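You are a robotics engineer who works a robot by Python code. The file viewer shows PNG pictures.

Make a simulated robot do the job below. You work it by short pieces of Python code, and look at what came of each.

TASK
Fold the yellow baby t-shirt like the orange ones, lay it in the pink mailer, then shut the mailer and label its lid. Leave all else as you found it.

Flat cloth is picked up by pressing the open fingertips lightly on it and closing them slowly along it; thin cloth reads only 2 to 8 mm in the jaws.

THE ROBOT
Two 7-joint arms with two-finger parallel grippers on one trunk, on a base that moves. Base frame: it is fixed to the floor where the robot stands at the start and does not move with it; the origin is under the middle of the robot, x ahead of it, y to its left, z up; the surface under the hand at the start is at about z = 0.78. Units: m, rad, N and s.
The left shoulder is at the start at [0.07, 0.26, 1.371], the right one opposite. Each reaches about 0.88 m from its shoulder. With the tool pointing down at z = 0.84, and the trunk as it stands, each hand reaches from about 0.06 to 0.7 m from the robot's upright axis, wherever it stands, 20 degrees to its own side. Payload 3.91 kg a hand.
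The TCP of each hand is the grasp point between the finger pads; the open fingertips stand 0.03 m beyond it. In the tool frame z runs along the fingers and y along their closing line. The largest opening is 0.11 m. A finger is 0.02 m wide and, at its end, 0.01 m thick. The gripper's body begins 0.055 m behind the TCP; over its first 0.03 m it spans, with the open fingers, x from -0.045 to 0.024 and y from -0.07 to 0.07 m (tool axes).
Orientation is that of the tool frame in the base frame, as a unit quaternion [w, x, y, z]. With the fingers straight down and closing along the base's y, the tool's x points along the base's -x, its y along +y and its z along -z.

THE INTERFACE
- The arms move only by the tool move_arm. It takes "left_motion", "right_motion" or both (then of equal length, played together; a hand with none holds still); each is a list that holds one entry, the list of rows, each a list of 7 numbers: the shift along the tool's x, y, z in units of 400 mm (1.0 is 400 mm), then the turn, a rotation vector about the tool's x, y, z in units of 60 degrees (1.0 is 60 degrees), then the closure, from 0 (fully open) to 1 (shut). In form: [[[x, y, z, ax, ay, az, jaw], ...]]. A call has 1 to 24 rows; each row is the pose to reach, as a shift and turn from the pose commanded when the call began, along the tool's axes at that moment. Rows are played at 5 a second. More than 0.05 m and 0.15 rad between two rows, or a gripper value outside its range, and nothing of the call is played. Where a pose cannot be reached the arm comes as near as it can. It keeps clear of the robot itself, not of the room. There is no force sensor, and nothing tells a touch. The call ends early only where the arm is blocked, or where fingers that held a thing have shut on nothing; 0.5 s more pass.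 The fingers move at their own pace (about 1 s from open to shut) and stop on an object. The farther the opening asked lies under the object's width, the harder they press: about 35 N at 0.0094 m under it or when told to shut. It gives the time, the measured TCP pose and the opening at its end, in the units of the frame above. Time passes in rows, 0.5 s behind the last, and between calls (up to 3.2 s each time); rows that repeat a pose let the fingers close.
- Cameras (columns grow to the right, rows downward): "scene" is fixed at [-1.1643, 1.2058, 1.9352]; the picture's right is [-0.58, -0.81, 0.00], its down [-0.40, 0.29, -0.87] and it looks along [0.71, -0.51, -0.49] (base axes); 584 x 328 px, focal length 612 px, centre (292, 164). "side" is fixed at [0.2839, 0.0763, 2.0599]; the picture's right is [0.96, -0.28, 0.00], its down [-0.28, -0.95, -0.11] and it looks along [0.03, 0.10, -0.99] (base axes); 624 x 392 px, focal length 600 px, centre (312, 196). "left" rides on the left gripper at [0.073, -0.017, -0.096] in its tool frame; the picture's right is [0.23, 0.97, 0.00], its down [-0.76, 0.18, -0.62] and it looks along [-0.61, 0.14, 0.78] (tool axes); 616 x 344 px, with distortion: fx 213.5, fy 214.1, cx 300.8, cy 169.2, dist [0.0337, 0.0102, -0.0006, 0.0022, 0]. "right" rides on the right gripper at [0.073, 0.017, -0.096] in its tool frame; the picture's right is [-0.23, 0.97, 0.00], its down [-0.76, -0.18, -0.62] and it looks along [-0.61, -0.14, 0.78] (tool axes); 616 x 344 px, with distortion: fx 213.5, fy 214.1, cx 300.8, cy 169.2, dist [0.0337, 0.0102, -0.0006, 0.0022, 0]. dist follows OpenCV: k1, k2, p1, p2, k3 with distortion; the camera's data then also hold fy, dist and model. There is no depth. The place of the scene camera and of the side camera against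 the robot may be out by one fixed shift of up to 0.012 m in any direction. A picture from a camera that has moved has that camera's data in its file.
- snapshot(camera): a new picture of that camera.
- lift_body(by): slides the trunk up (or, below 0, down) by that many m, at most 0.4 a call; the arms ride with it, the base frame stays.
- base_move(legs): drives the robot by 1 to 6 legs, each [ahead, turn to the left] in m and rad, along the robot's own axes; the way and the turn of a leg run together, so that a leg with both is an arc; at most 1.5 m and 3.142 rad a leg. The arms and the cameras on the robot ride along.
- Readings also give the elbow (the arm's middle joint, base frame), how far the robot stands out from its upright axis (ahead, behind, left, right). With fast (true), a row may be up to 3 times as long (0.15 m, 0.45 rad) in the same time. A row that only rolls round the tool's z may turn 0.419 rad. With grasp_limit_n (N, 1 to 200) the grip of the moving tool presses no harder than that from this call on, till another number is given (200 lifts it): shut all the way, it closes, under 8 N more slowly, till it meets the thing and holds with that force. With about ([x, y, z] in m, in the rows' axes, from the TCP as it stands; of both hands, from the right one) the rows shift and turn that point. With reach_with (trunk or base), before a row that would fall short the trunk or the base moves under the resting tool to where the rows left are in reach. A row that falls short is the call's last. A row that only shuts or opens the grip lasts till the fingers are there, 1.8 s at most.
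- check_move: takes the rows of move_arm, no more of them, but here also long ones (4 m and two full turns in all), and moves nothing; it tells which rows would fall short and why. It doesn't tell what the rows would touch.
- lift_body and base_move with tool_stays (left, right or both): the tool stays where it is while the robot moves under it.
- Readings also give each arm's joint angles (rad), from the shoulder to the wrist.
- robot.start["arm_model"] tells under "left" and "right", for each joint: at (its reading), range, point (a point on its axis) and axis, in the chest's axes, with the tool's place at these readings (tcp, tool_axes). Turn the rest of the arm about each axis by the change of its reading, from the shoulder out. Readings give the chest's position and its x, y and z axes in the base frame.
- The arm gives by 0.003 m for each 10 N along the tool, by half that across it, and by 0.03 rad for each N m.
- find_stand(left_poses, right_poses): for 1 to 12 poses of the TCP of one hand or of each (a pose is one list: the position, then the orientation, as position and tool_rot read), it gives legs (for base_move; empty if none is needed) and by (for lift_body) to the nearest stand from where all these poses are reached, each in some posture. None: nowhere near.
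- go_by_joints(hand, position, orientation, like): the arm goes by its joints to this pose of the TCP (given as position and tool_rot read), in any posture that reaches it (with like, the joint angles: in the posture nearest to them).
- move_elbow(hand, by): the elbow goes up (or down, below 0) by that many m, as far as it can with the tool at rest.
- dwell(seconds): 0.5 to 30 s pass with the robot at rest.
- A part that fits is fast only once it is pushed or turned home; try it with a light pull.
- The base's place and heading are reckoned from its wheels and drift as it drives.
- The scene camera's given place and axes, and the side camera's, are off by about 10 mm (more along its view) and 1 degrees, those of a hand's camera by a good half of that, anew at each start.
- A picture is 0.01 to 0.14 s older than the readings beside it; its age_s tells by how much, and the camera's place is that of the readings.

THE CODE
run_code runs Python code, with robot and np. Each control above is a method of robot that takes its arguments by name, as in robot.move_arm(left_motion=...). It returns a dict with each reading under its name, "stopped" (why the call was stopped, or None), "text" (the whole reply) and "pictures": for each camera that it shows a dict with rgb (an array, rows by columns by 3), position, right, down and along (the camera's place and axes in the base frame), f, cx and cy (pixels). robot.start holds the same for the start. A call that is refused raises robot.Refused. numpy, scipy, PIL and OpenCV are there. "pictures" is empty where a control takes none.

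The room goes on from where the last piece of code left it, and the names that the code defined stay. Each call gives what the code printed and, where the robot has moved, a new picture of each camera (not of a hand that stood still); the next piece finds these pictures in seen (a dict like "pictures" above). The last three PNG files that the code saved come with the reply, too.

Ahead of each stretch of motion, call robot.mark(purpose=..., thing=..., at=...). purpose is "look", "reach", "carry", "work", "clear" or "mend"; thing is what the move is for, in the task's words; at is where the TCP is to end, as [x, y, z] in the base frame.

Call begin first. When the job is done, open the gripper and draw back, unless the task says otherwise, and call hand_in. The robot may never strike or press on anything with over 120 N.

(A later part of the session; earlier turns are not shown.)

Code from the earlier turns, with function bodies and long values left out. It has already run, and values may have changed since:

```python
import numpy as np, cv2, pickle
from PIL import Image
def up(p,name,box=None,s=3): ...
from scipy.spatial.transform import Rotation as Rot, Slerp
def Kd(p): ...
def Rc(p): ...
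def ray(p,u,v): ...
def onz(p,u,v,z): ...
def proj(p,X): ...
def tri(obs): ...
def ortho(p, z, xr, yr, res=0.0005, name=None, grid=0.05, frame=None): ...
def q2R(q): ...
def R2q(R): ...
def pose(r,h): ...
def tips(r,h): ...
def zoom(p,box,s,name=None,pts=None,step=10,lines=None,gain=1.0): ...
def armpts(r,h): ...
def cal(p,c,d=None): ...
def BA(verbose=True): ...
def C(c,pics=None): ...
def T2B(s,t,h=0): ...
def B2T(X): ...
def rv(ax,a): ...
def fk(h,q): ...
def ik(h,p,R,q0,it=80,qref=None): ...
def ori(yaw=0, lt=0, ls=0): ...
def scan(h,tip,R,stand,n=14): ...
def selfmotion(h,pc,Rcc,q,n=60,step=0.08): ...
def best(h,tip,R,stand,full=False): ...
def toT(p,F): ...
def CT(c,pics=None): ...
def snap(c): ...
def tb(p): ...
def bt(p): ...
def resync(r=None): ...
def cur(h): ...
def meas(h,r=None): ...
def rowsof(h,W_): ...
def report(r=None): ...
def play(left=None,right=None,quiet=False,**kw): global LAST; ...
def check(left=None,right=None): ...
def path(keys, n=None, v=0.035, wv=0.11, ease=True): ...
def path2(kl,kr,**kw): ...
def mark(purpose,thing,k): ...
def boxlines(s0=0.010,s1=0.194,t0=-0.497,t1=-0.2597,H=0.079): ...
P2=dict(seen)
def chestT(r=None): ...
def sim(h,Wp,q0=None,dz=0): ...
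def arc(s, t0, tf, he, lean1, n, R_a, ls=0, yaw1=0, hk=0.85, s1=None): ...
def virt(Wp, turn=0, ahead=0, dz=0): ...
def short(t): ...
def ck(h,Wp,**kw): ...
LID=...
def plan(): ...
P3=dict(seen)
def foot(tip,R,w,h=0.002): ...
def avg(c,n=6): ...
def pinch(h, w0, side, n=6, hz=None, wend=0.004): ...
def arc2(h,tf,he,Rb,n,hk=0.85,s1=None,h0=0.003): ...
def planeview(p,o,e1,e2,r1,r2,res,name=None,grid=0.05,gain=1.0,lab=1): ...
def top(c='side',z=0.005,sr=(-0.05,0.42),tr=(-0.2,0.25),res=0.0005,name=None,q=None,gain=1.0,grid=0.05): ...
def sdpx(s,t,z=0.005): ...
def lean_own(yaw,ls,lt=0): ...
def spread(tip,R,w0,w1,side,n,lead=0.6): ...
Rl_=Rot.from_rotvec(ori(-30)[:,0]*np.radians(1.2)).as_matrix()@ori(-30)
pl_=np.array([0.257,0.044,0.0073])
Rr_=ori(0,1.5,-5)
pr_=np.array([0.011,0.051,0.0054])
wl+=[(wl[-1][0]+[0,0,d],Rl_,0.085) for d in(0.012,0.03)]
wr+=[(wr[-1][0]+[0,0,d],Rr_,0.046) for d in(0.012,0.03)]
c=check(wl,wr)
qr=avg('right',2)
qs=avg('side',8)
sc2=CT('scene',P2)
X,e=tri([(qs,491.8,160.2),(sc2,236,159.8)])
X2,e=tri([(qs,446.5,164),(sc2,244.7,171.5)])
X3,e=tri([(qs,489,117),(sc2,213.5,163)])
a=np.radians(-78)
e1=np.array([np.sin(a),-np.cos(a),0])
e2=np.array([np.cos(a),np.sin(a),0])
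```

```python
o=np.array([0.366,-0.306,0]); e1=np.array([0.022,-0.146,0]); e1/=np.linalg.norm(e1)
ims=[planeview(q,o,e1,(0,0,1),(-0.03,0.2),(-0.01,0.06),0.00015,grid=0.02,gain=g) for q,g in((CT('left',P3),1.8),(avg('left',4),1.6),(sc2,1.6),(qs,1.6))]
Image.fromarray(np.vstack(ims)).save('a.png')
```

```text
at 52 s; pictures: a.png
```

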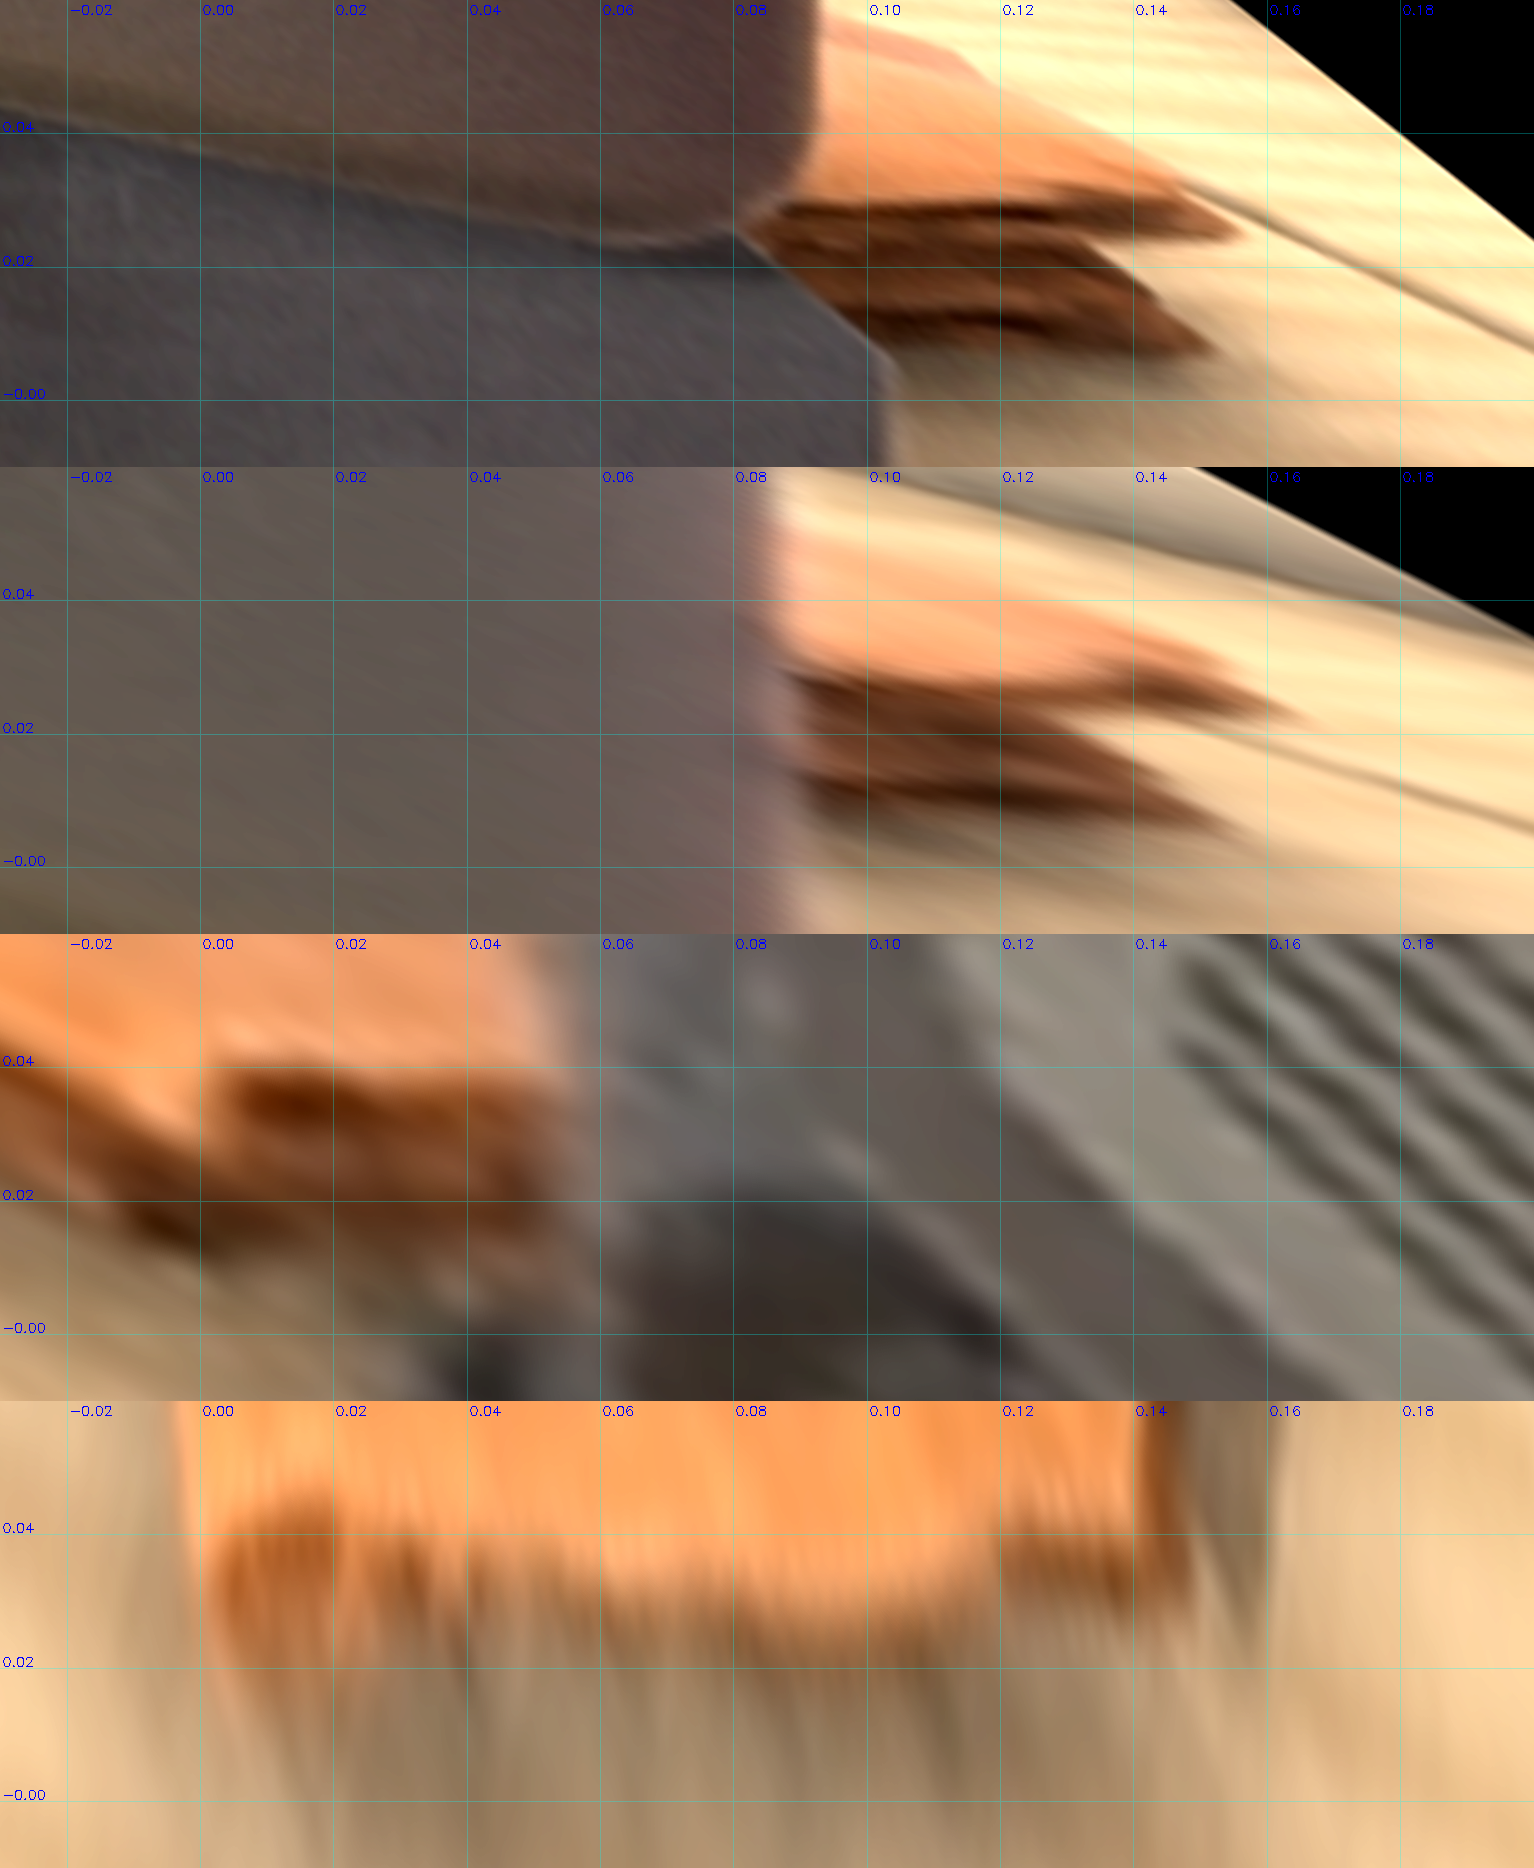

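```python
def handpts(tip,R,h):
    sg=-1 if h=='left' else 1
    L=[(x,y,z) for x in(-.024,.024) for y in(-.06,0,.06) for z in(-.055,-.12)]+[(-.045,y,z) for y in(-.025,.025) for z in(-.06,-.11)]+[(.08+a,sg*.017+b,-.105+c) for a in(-.02,.02) for b in(-.02,.02) for c in(-.02,.02)]
    return np.array(tip)-0.03*R[:,2]+np.array(L)@R.T
def clearance(h,o,Wp,obst):
    d=[]
    for (q,e,pts,m),(tip,R,w) in zip(o,Wp):
        seg=np.vstack([np.linspace(pts[2],pts[3],8),np.linspace(pts[3],pts[4],10),pts[5:7]])
        a=np.linalg.norm(obst[None]-seg[:,None],axis=2).min()-0.052
        b=np.linalg.norm(obst[None]-handpts(tip,R,h)[:,None],axis=2).min()
        d.append((a,b))
    return np.array(d)
AX=7.0; u_=np.array([np.cos(np.radians(AX)),np.sin(np.radians(AX)),0]); v_=np.array([-u_[1],u_[0],0])
def oriS(yaw,lt=0,ls=0): return Rot.from_rotvec([0,0,np.radians(AX)]).as_matrix()@ori(yaw,lt,ls)
W0=0.034
GL=np.array([0.0125,0.0035,0.0035+0.0026]); GR=np.array([0.0172,-0.0905,0.0035])
RgL=oriS(-90,15); RgR=oriS(90,-2)
wl,wr=path2([cur('left'),((0.13,0.03,0.075),oriS(-55,10),0.05),(GL+[0,0,0.028],RgL,W0)],[cur('right'),((0.015,-0.04,0.055),oriS(45,-4,-4),0.04),(GR+[0,0,0.028],RgR,W0)],v=0.04,wv=0.135)
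def arcS(p0,Ra,Rb,r,he,n,hk=0.68,side=0.0):
    out=[]; sl=Slerp([0,1],Rot.from_matrix([Ra,Rb])); h0=0.006; pe=np.pi-np.arcsin((he-h0)/(r*hk))
    for i in range(1,n+1):
        x=i/n; x=0.4*x+0.6*(3*x*x-2*x**3); ph=pe*x
        p=np.array(p0)+u_*r*(1-np.cos(ph))+v_*side*min(1,x/0.2); p[2]=h0+hk*r*np.sin(ph)
        out.append((p,sl(x).as_matrix(),0.0))
    return out
for lsE in (0,10):
    al=arcS(GL+u_*0.013,RgL,oriS(-90,15,lsE),0.138,0.03,8,side=0.016); ar=arcS(GR+u_*0.013,RgR,oriS(90,-2,lsE),0.138,0.03,8,side=-0.002)
    print(len(wl),al[-1][0],ar[-1][0]); print(check(wl+[(GL,RgL,W0)]+al,wr+[(GR,RgR,W0)]+ar))
    Wp=wr+ar; o=sim('right',Wp); d=clearance('right',o,Wp,LID); print(d[-8:].round(3).T); print(o[len(wr)-1][0].round(2),o[-1][0].round(2),o[-1][2][3:6].round(2).tolist())
    Wp=wl+al; o=sim('left',Wp); print(o[len(wl)-1][0].round(2),o[len(wl)-1][1],o[-1][0].round(2))
```

```text
16 [0.2928405  0.05404164 0.03      ] [ 0.29973415 -0.05782419  0.03      ]
[('left', 'left hand would fall short: row 9, 10, 11, 12, 13, 14, 15, 16, 17, 18, 19 (row 9: the arm would meet the other arm; short by 0.006 m and 0.035 rad; another posture of the arm reaches the last pose; with reach_with the robot looks for a place from which the rows are in reach)'), ('right', "right hand would fall short: row 8, 9, 10, 11, 12, 13, 14, 15, 16, 17, 18, 19, 20, 21, 22, 23, 24 (row 8: the arm would meet the robot's body; short by 0.012 m and 0.157 rad; another posture of the arm reaches the last pose; with reach_with the robot looks for a place from which the rows are in reach)")]
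[[0.139 0.126 0.101 0.077 0.065 0.049 0.039 0.034]
 [0.133 0.121 0.088 0.038 0.027 0.054 0.08  0.09 ]]
[-0.2   0.04 -0.53  2.06 -0.13 -1.86 -1.01] [ 0.5  -0.19 -0.25  1.12 -0.12 -1.65 -1.23] [[0.01, -0.18, 0.26], [0.23, -0.1, 0.24], [0.3, -0.07, 0.25]]
[ 1.06  0.14 -1.98  1.95 -0.99 -0.71  1.72] 0.00014700236305920317 [ 1.23  0.12 -1.91  1.06 -0.85  0.01  1.04]
16 [0.2928405  0.05404164 0.03      ] [ 0.29973415 -0.05782419  0.03      ]
[('left', 'left hand would fall short: row 9, 10, 11, 12, 13, 14, 15, 16, 17, 18, 19 (row 9: the arm would meet the other arm; short by 0.006 m and 0.035 rad; another posture of the arm reaches the last pose; with reach_with the robot looks for a place from which the rows are in reach)'), ('right', "right hand would fall short: row 8, 9, 10, 11, 12, 13, 14, 15, 16, 17, 18, 19, 20, 21, 22, 23, 24 (row 8: the arm would meet the robot's body; short by 0.012 m and 0.157 rad; another posture of the arm reaches the last pose; with reach_with the robot looks for a place from which the rows are in reach)")]
[[0.137 0.122 0.096 0.072 0.066 0.054 0.05  0.048]
 [0.131 0.118 0.079 0.032 0.03  0.069 0.098 0.11 ]]
[-0.2   0.04 -0.53  2.06 -0.13 -1.86 -1.01] [ 0.63 -0.24 -0.23  0.87  0.15 -1.7  -1.48] [[0.05, -0.16, 0.29], [0.26, -0.08, 0.25], [0.34, -0.06, 0.25]]
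[ 1.06  0.14 -1.98  1.95 -0.99 -0.71  1.72] 0.00014700236305920317 [ 1.23 -0.   -1.98  0.75 -0.94  0.34  0.97]
at 52 s; pictures: scene, side
```

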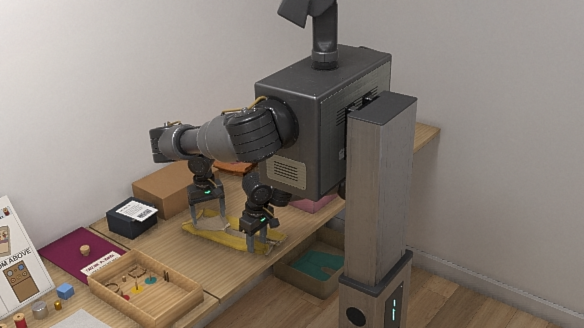

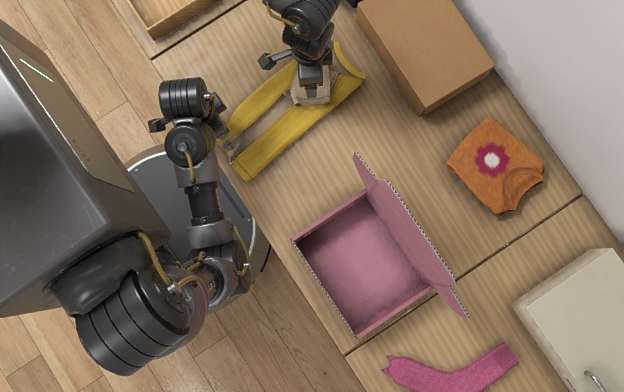

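```python
def check2(left,right,**kw):
    n=max(len(left),len(right)); left=list(left)+[left[-1]]*(n-len(left)); right=list(right)+[right[-1]]*(n-len(right))
    idx=np.unique(np.linspace(0,n-1,min(24,n)).round().astype(int))
    L=virt([left[i] for i in idx],**kw); Rr_=virt([right[i] for i in idx],**kw)
    return robot.check_move(left_motion=[rowsof('left',L)],right_motion=[rowsof('right',Rr_)])['text']
for ll,lr in ((22,-8),(25,-15),(30,-20)):
    GL=np.array([0.0125,0.0035,0.0035+0.01*np.sin(np.radians(ll))]); GR=np.array([0.0172,-0.0885,0.0035+0.01*np.sin(np.radians(-lr))])
    RgL=oriS(-90,ll); RgR=oriS(-90,lr)
    wl,wr=path2([cur('left'),((0.14,0.06,0.075),oriS(-60,15),0.05),(GL+[0,0,0.028],RgL,W0)],[cur('right'),((0.015,-0.055,0.055),oriS(-40,-8,-3),0.04),(GR+[0,0,0.028],RgR,W0)],v=0.04,wv=0.135)
    al=arcS(GL+u_*0.013,RgL,oriS(-90,ll+3,5),0.138,0.03,8,side=0.016); ar=arcS(GR+u_*0.013,RgR,oriS(-90,lr+6,5),0.138,0.03,8,side=-0.002)
    print(ll,lr,len(wl),check2(wl+[(GL,RgL,W0)]+al,wr+[(GR,RgR,W0)]+ar))
    Wp=wr+ar; o=sim('right',Wp); d=clearance('right',o,Wp,LID); print(d[-8:].round(3).T); print(o[len(wr)-1][0].round(2),o[-1][0].round(2),o[-1][2][3:6].round(2).tolist())
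```

```text
22 -8 14 right hand would fall short: row 18, 19, 20 (row 18: joint 6 at its end (1 is at the shoulder); short by 0.011 m and 0.0 rad; another posture of the arm reaches the last pose; with reach_with the robot looks for a place from which the rows are in reach)
[[0.126 0.116 0.091 0.069 0.065 0.051 0.044 0.042]
 [0.123 0.111 0.093 0.075 0.08  0.105 0.121 0.129]]
[-0.12  0.16 -0.76  2.07  0.57 -1.83  1.71] [ 0.56 -0.22 -0.24  1.01  0.   -1.68  1.8 ] [[0.03, -0.17, 0.27], [0.25, -0.09, 0.25], [0.32, -0.06, 0.25]]
25 -15 14 right hand would fall short: row 18, 19, 20, 21, 22, 23 (row 18: joint 6 at its end (1 is at the shoulder); short by 0.005 m and 0.0 rad; another posture of the arm reaches the last pose; with reach_with the robot looks for a place from which the rows are in reach)
[[0.111 0.1   0.075 0.053 0.051 0.041 0.034 0.03 ]
 [0.111 0.097 0.078 0.059 0.064 0.089 0.106 0.114]]
[-0.21  0.04 -0.57  2.08  0.67 -1.81  1.39] [ 0.54 -0.24 -0.07  1.04 -0.05 -1.67  1.73] [[0.02, -0.16, 0.27], [0.25, -0.11, 0.24], [0.32, -0.09, 0.25]]
30 -20 15 right hand would fall short: row 19, 20, 21, 22, 23, 24 (row 19: the arm would meet the robot's body; short by 0.003 m and 0.0 rad; another posture of the arm reaches the last pose; with reach_with the robot looks for a place from which the rows are in reach)
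[[0.103 0.09  0.064 0.04  0.045 0.035 0.03  0.027]
 [0.103 0.089 0.068 0.049 0.054 0.078 0.096 0.105]]
[-0.25 -0.06 -0.43  2.08  0.75 -1.83  1.17] [ 0.53 -0.27  0.02  1.05  0.03 -1.67  1.59] [[0.02, -0.16, 0.27], [0.25, -0.12, 0.24], [0.32, -0.11, 0.24]]
at 52 s; pictures: scene, side
```

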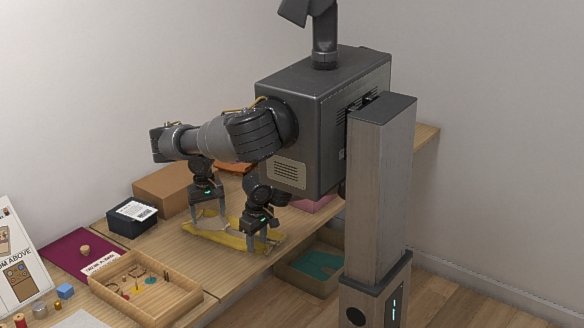

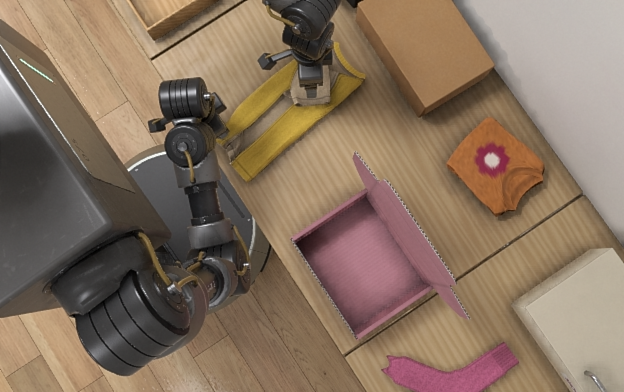

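```python
def arcS(p0,ya,lt0,lt1,lsE,r,he,n,hk=0.68,side=0.0,dip=0,frac=1.0):
    out=[]; h0=0.006; pe=np.pi-np.arcsin((he-h0)/(r*hk))
    for i in range(1,n+1):
        x=i/n; x=0.4*x+0.6*(3*x*x-2*x**3); ph=pe*x
        p=np.array(p0)+u_*r*(1-np.cos(ph))+v_*side*min(1,x/0.2); p[2]=h0+hk*r*np.sin(ph)
        out.append((p,oriS(ya,lt0+(lt1-lt0)*x,lsE*x*x-dip*np.sin(np.pi*x)),0.0))
    return out
ll,lr=22,-8
GL=np.array([0.0125,0.002,0.0035+0.01*np.sin(np.radians(ll))]); GR=np.array([0.0172,-0.0885,0.0035+0.01*np.sin(np.radians(-lr))])
RgL=oriS(-90,ll); RgR=oriS(-90,lr)
wl,wr=path2([cur('left'),((0.14,0.06,0.075),oriS(-60,15),0.05),(GL+[0,0,0.028],RgL,W0)],[cur('right'),((0.015,-0.055,0.055),oriS(-40,-8,-3),0.04),(GR+[0,0,0.028],RgR,W0)],v=0.04,wv=0.135)
al=arcS(GL+u_*0.013,-90,ll,ll+3,5,0.138,0.03,9,side=0.016,dip=12); ar=arcS(GR+u_*0.013,-90,lr,-2,5,0.138,0.03,9,side=-0.002,dip=16)
t=check2(wl+[(GL,RgL,W0)]+al,wr+[(GR,RgR,W0)]+ar); print(t)
if t.startswith('every'):
    mark('reach','yellow baby t-shirt',wl[-1]); play(wl,wr)
    ql=snap('left'); qr=snap('right')
    Image.fromarray(np.hstack([zoom(ql,(190,20,450,220),3.5,lines=foot(GL,RgL,W0,0.006)+foot(GR,RgR,W0,0.006)),zoom(qr,(170,20,430,220),3.5,lines=foot(GL,RgL,W0,0.006)+foot(GR,RgR,W0,0.006))])).save('a.png')
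```

```text
every row is in reach
left tip [0.0122 0.0033 0.0357] err [-0.3  1.3  0.4] rot 0.2 w 0.0356 elbow [0.1  0.34 0.36] q [ 1.01  0.26 -1.98  1.99 -0.77 -0.75  1.48]
right tip [ 0.0175 -0.0872  0.0329] err [ 0.3  1.3 -0. ] rot 0.1 w 0.0336 elbow [-0.21 -0.3   0.19] q [-0.12  0.15 -0.75  2.07  0.56 -1.82  1.71]
t 55.7 chest h 0.567 stopped None
at 56 s; pictures: scene, right, left, side, a.png
```

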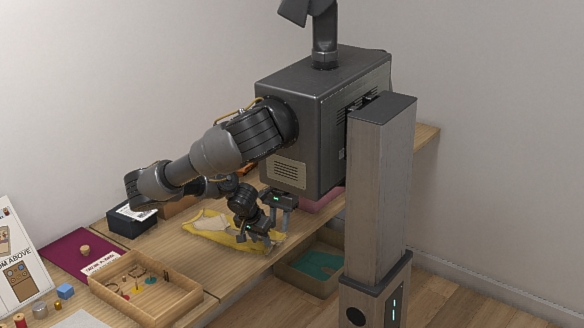

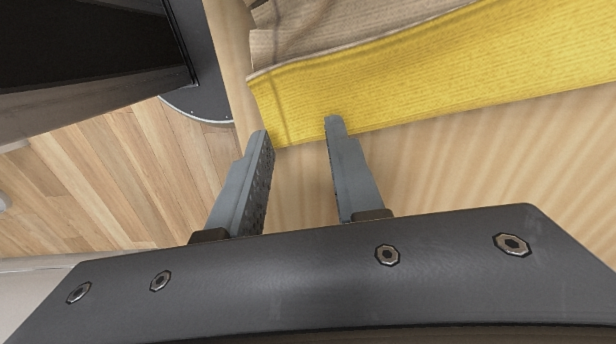

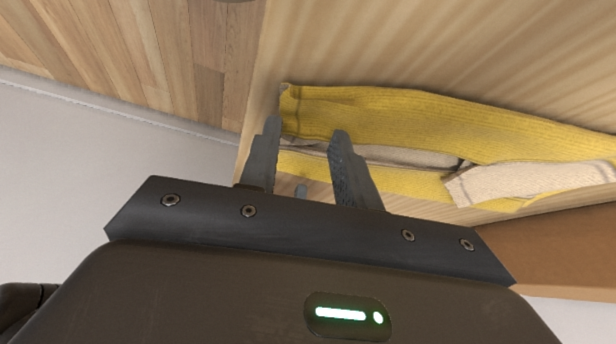

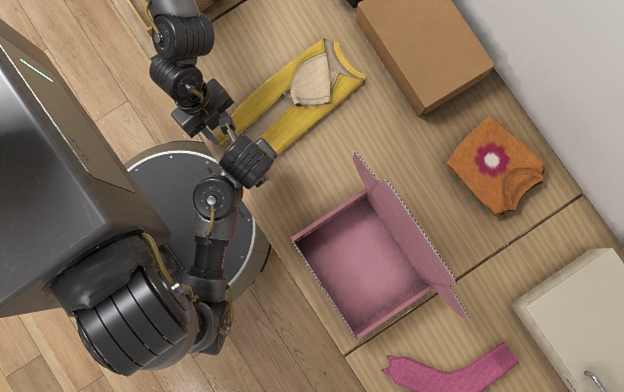

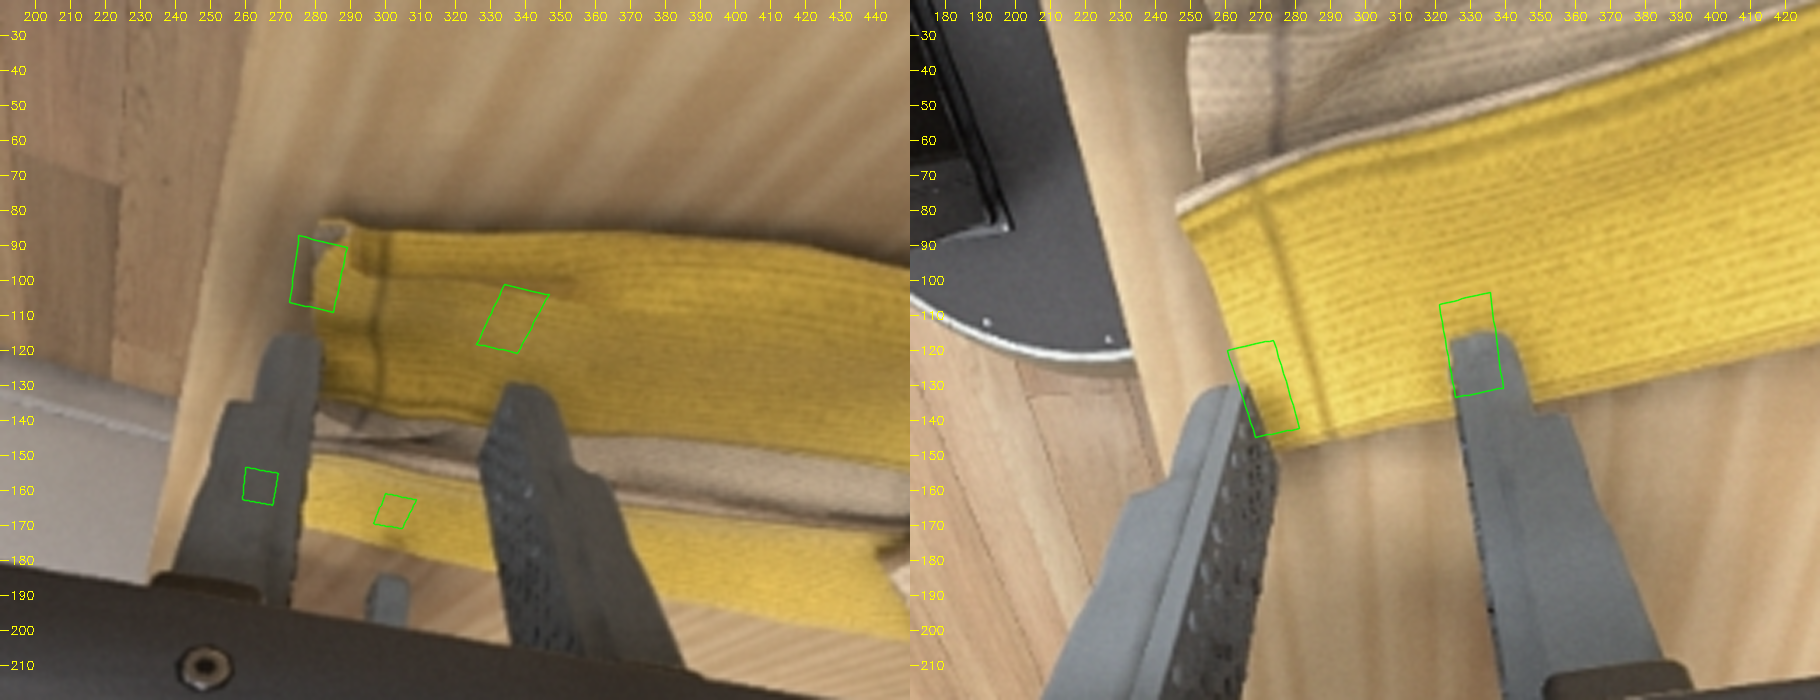

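```python
GL=np.array([0.0135,-0.003,0.0033+0.01*np.sin(np.radians(20))]); GR=np.array([0.0145,-0.090,0.0035+0.01*np.sin(np.radians(9))])
RgL=oriS(-90,20); RgR=oriS(-90,-9)
wl=path([cur('left'),(GL,RgL,W0)],n=4); wr=path([cur('right'),(GR,RgR,W0)],n=4)
t=check2(wl,wr); print(t, RgL[:,1])
if t.startswith('every'):
    mark('reach','yellow baby t-shirt',wl[-1]); play(wl,wr)
    def pinch(h,w0,side,n=6,hz=None,wend=0.006,lead=0.5):
        tip,R,_=cur(h); out=[]; dw=(wend-w0)/n
        for i in range(1,n+1):
            w=w0+dw*i; p=tip+R[:,1]*side*(w0-w)/2
            if hz is not None: p[2]=hz
            out.append((p,R,w+lead*dw if i<n else 0.0))
        return out+[out[-1]]*2
    e=[(meas(h)[0]-cur(h)[0])[2] for h in('left','right')]
    if min(e)>0.0006:
        wl=pinch('left',W0,+1); wr=pinch('right',W0,+1)
        mark('work','yellow baby t-shirt',wl[-1]); play(wl,wr)
    Image.fromarray(np.hstack([zoom(snap('left'),(230,60,410,200),5),zoom(snap('right'),(220,40,400,180),5)])).save('a.png')
```

```text
every row is in reach [ 9.92546152e-01  1.21869343e-01 -7.59437276e-17]
left tip [ 0.0129 -0.002   0.0082] err [-0.6  1.   1.5] rot 0.3 w 0.0336 elbow [0.09 0.32 0.34] q [ 0.97  0.22 -1.98  1.89 -0.76 -0.74  1.43]
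right tip [ 0.0145 -0.0881  0.006 ] err [0.  1.9 1. ] rot 0.3 w 0.0336 elbow [-0.23 -0.28  0.19] q [-0.18  0.1  -0.68  2.    0.59 -1.73  1.58]
t 57.2 chest h 0.567 stopped None
left tip [ 0.0253 -0.0009  0.0085] err [-2.1  0.4  1.8] rot 0.5 w 0.004 elbow [0.1  0.33 0.35] q [ 0.98  0.23 -1.97  1.87 -0.75 -0.71  1.42]
right tip [ 0.0282 -0.0863  0.0059] err [-0.2  2.   0.9] rot 0.3 w 0.0032 elbow [-0.23 -0.27  0.19] q [-0.16  0.08 -0.65  1.97  0.59 -1.74  1.55]
t 59.0 chest h 0.567 stopped None
at 59 s; pictures: scene, right, left, side, a.png
```

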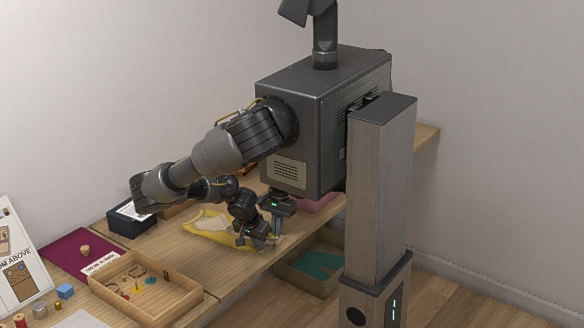

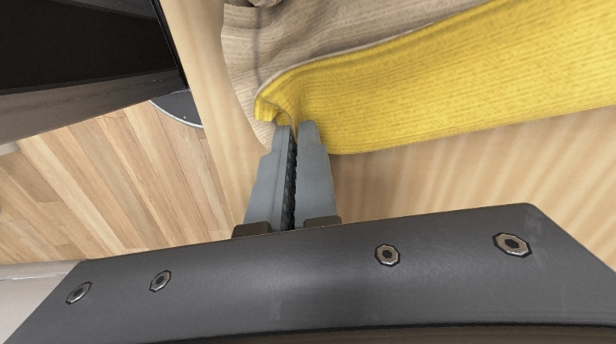

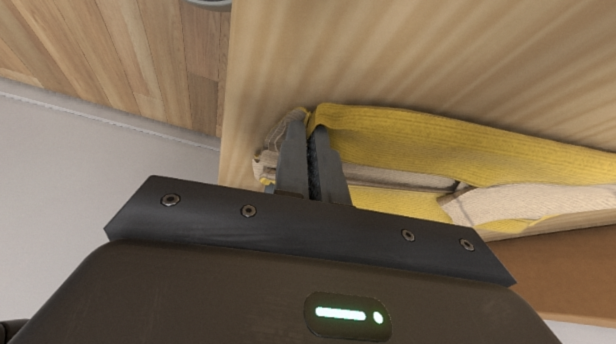

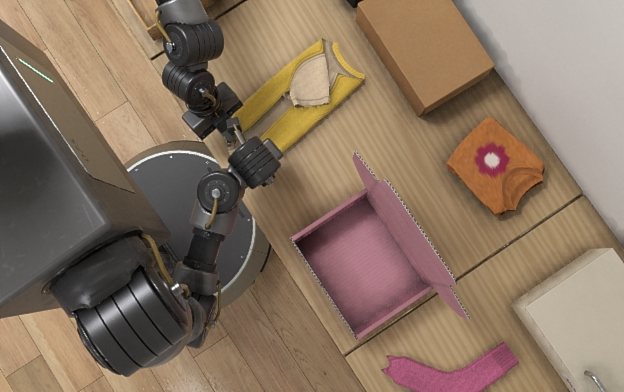

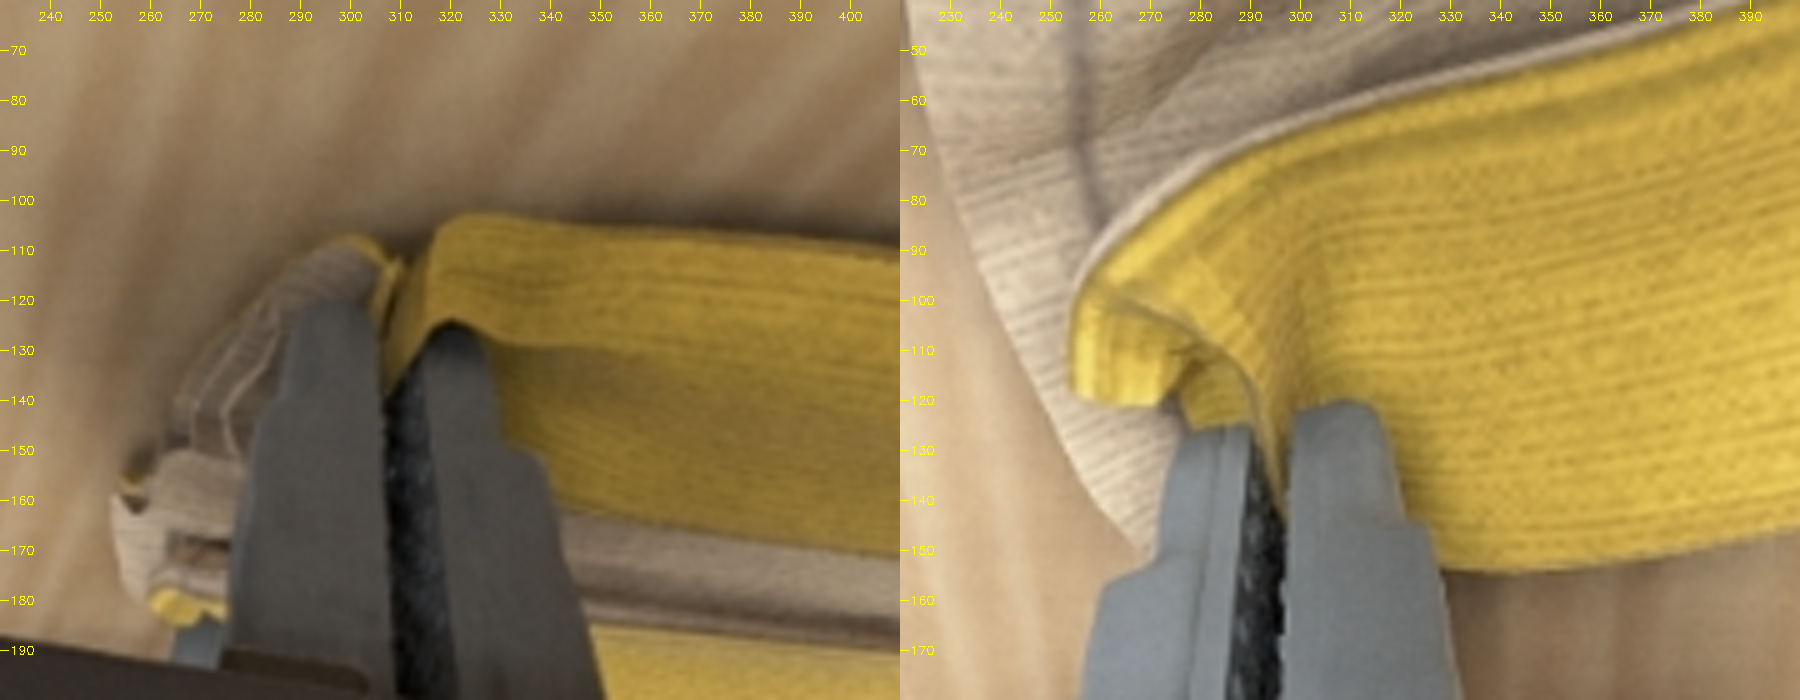

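```python
pL=cur('left')[0]; pR=cur('right')[0]
al=arcS(pL,-90,20,25,5,0.136,0.03,18,side=0.021,dip=12); ar=arcS(pR,-90,-9,-2,5,0.136,0.03,18,side=-0.003,dip=16)
t=check2(al,ar); print(t,al[-1][0],ar[-1][0])
if t.startswith('every'):
    mark('work','yellow baby t-shirt',al[-1]); play(al[:11],ar[:11])
    o=sim('right',ar[10:]); print(clearance('right',o,ar[10:],LID).round(3).T)
```

```text
every row is in reach [0.29018417 0.05213025 0.03      ] [ 0.29410903 -0.05869086  0.03      ]
left tip [0.197  0.0416 0.0948] err [-0.1  0.9 -0.1] rot 0.4 w 0.004 elbow [0.13 0.38 0.44] q [ 1.25  0.37 -1.87  1.8  -0.75 -0.46  1.26]
right tip [ 0.2015 -0.0681  0.095 ] err [0.5 2.1 0.1] rot 0.2 w 0.0032 elbow [-0.08 -0.25  0.2 ] q [ 0.24  0.04 -0.67  1.85  0.52 -1.82  1.66]
t 61.7 chest h 0.567 stopped None
[[0.069 0.07  0.074 0.067 0.063 0.061 0.06  0.06 ]
 [0.077 0.076 0.082 0.093 0.105 0.112 0.119 0.123]]
at 62 s; pictures: scene, right, left, side
```

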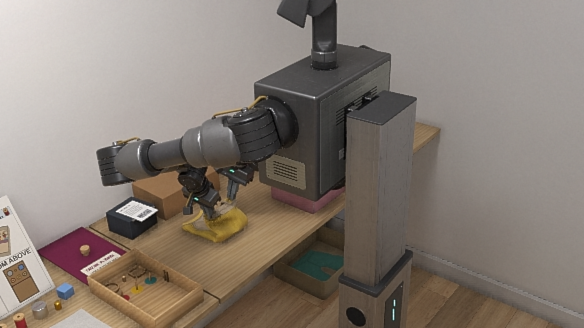

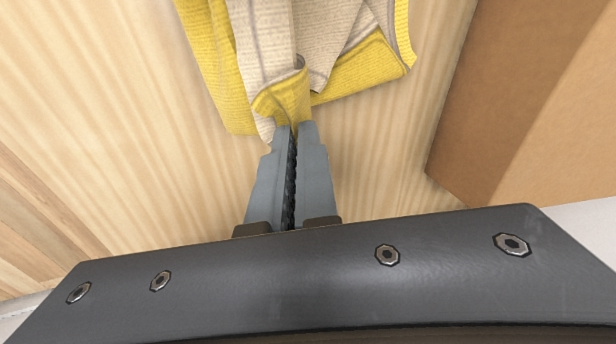

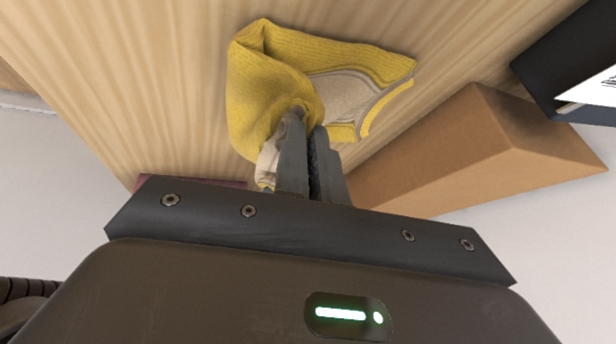

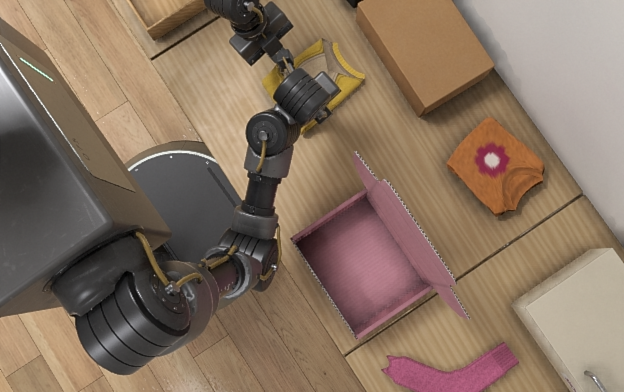

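```python
play(al[11:],ar[11:])
o=sim('right',ar[-1:]); print(clearance('right',o,ar[-1:],LID).round(3).T)
kw=dict(sr=(0.1,0.38),tr=(-0.13,0.13),res=0.0004,grid=0.02)
Image.fromarray(np.hstack([top(q=avg('side',2),z=0.012,**kw),top(q=avg('scene',3),z=0.012,**kw),top(q=snap('right'),z=0.012,**kw)])).save('a.png')
```

```text
left tip [0.2894 0.0533 0.0311] err [-0.7  1.1  1.1] rot 0.3 w 0.004 elbow [0.14 0.31 0.42] q [ 1.19  0.2  -1.86  1.04 -0.76  0.17  0.97]
right tip [ 0.2947 -0.0567  0.0298] err [ 0.5  2.  -0.2] rot 0.4 w 0.0032 elbow [ 0.02 -0.16  0.27] q [ 0.55 -0.22 -0.31  1.02  0.36 -1.68  1.52]
t 64.2 chest h 0.566 stopped None
[[0.056]
 [0.123]]
at 64 s; pictures: scene, right, left, side, a.png
```

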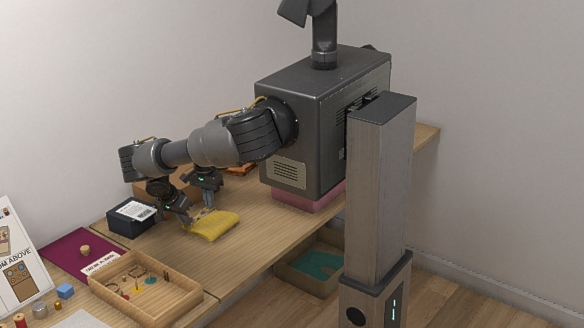

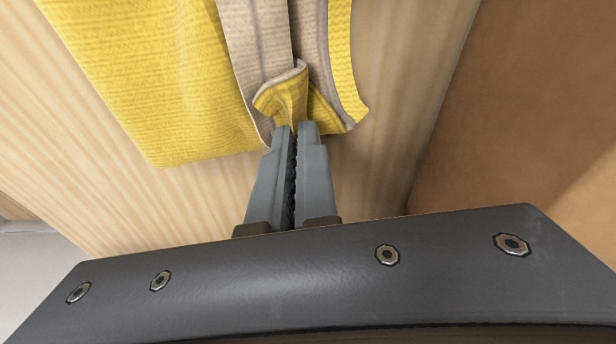

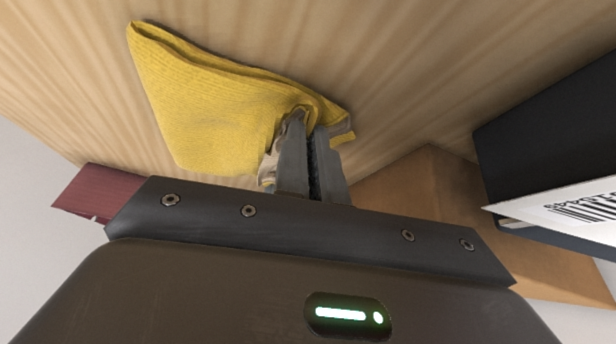

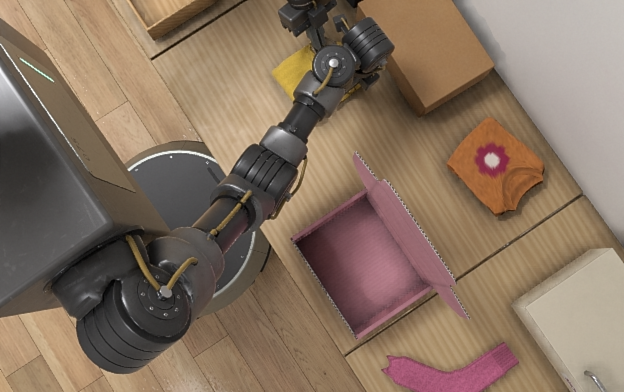

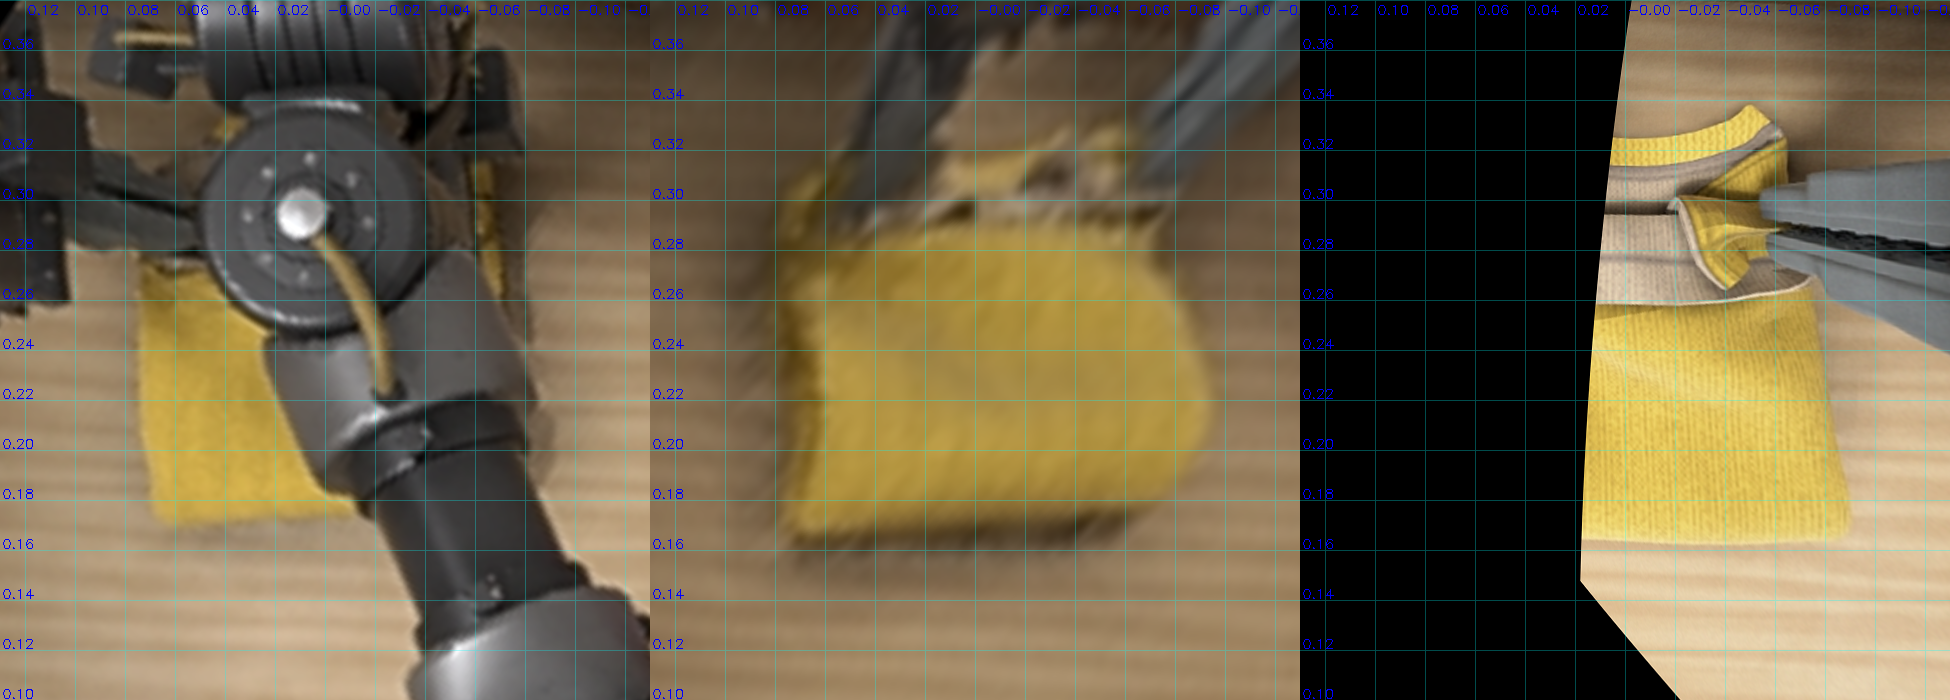

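```python
pL,RL,_=cur('left'); pR,RR,_=cur('right')
def seq(p,R,R2,dv):
    a=path([(p,R,0),(p-u_*0.008+[0,0,-0.007],R,0)],n=2); q=a[-1][0]
    b=[(q+u_*0.004,R,0.016),(q+u_*0.008+[0,0,0.001],R,0.022),(q+u_*0.011+[0,0,0.014],R,0.022)]
    c=path([b[-1],(q+[0,0,0.034]+v_*dv*0.4,R2,0.022),(q-u_*0.036+[0,0,0.034]+v_*dv,R2,0.0)],n=4)
    return a+b+c
wl=seq(pL,RL,oriS(-90,22,-6),-0.012); wr=seq(pR,RR,oriS(-90,-7,-6),0.012)
t=check2(wl,wr); print(t,wl[-1][0],wr[-1][0])
if t.startswith('every'):
    mark('clear','yellow baby t-shirt',wl[-1]); play(wl,wr)
    ql=snap('left'); qr=snap('right')
    Image.fromarray(np.hstack([zoom(ql,(140,0,420,200),3.4),zoom(qr,(140,0,420,200),3.4)])).save('a.png')
```

```text
right hand would fall short: row 9 (row 9: the arm would meet the robot's body; short by 0.025 m and 0.0 rad; another posture of the arm reaches the last pose; with reach_with the robot looks for a place from which the rows are in reach) [0.24797457 0.03485745 0.057     ] [ 0.24897457 -0.05214255  0.057     ]
at 64 s; pictures: scene, side
```

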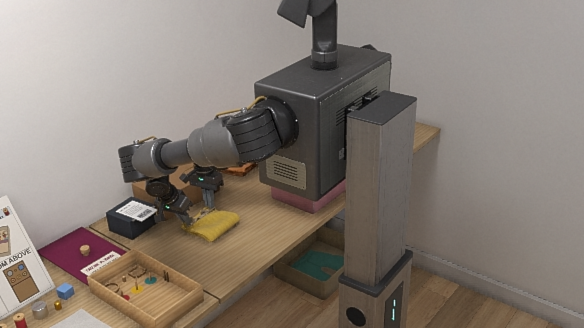

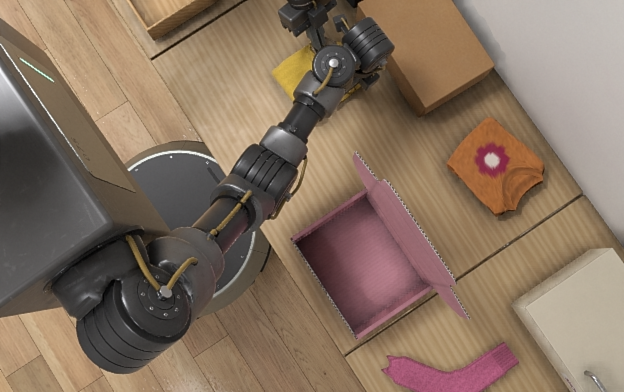

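```python
def smooth(pin,yaw,lt,n=7,w1=0.075,up=0.0035,lead=0.6):
    # near finger stays on `pin`; far finger runs along +u, `up` higher
    out=[]
    for i in range(n+1):
        w=w1*i/n; ls=-np.degrees(np.arcsin(min(0.21,up/(w+0.01))))
        R=oriS(yaw,lt,ls); out.append((np.array(pin)+R[:,1]*(w/2+0.005),R,0.0 if i==0 else min(w1,w+lead*w1/n)))
    return out
for dv,lr in ((0.012,-7),(0.004,-7),(0.006,-12),(0.006,-2),(0,-10)):
    wl=seq(pL,RL,oriS(-90,22,-10),-0.010); wr=seq(pR,RR,oriS(-90,lr,-10),dv)
    a=wl[-1][0]-u_*0.005; b=wr[-1][0]-u_*0.005
    sl=smooth((a[0],a[1],0.013),-90,22); sr=smooth((b[0],b[1],0.011),-90,lr)
    print(dv,lr,check2(wl+sl,wr+sr)[:150])
```

```text
0.012 -7 right hand would fall short: row 9 (row 9: the arm would meet the robot's body; short by 0.03 m and 0.0 rad; another posture of the arm reaches the la
0.004 -7 right hand would fall short: row 9 (row 9: the arm would meet the robot's body; short by 0.03 m and 0.0 rad; another posture of the arm reaches the la
0.006 -12 right hand would fall short: row 9 (row 9: the arm would meet the robot's body; short by 0.032 m and 0.0 rad; another posture of the arm reaches the l
0.006 -2 every row is in reach
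0 -10 right hand would fall short: row 9 (row 9: the arm would meet the robot's body; short by 0.03 m and 0.0 rad; another posture of the arm reaches the la
at 64 s; pictures: scene, side
```

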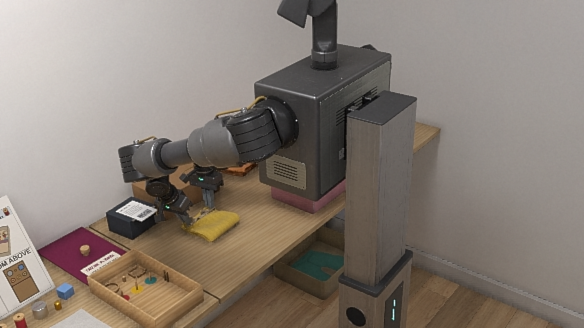

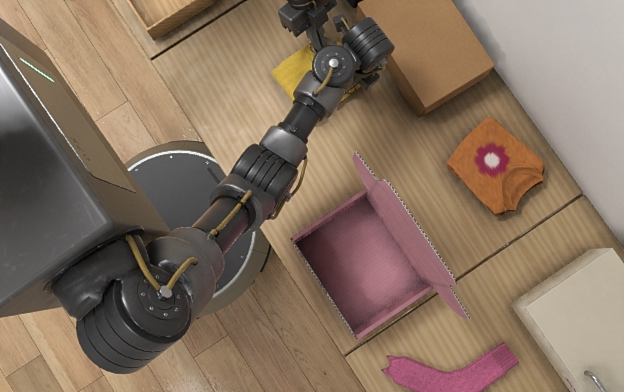

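```python
wl=seq(pL,RL,oriS(-90,24,-10),-0.010); wr=seq(pR,RR,oriS(-90,-2,-10),0.006)
t=check2(wl,wr); print(t,wl[-1][0],wr[-1][0])
if t.startswith('every'):
    mark('clear','yellow baby t-shirt',wl[-1]); play(wl,wr)
    ql=snap('left'); qr=snap('right')
    Image.fromarray(np.hstack([zoom(ql,(170,0,450,200),3.4),zoom(qr,(170,0,450,200),3.4)])).save('a.png')
```

```text
every row is in reach [0.24773083 0.03684254 0.057     ] [ 0.24970579 -0.05809783  0.057     ]
left tip [0.2466 0.0374 0.0575] err [-1.1  0.6  0.5] rot 0.3 w 0.0 elbow [0.13 0.36 0.42] q [ 1.19  0.32 -1.87  1.55 -0.65 -0.35  1.08]
right tip [ 0.2503 -0.0561  0.0571] err [0.6 2.  0.1] rot 0.2 w 0.0 elbow [-0.05 -0.21  0.22] q [ 0.3  -0.09 -0.51  1.56  0.26 -1.69  1.74]
t 67.7 chest h 0.566 stopped None
at 68 s; pictures: scene, right, left, side, a.png
```

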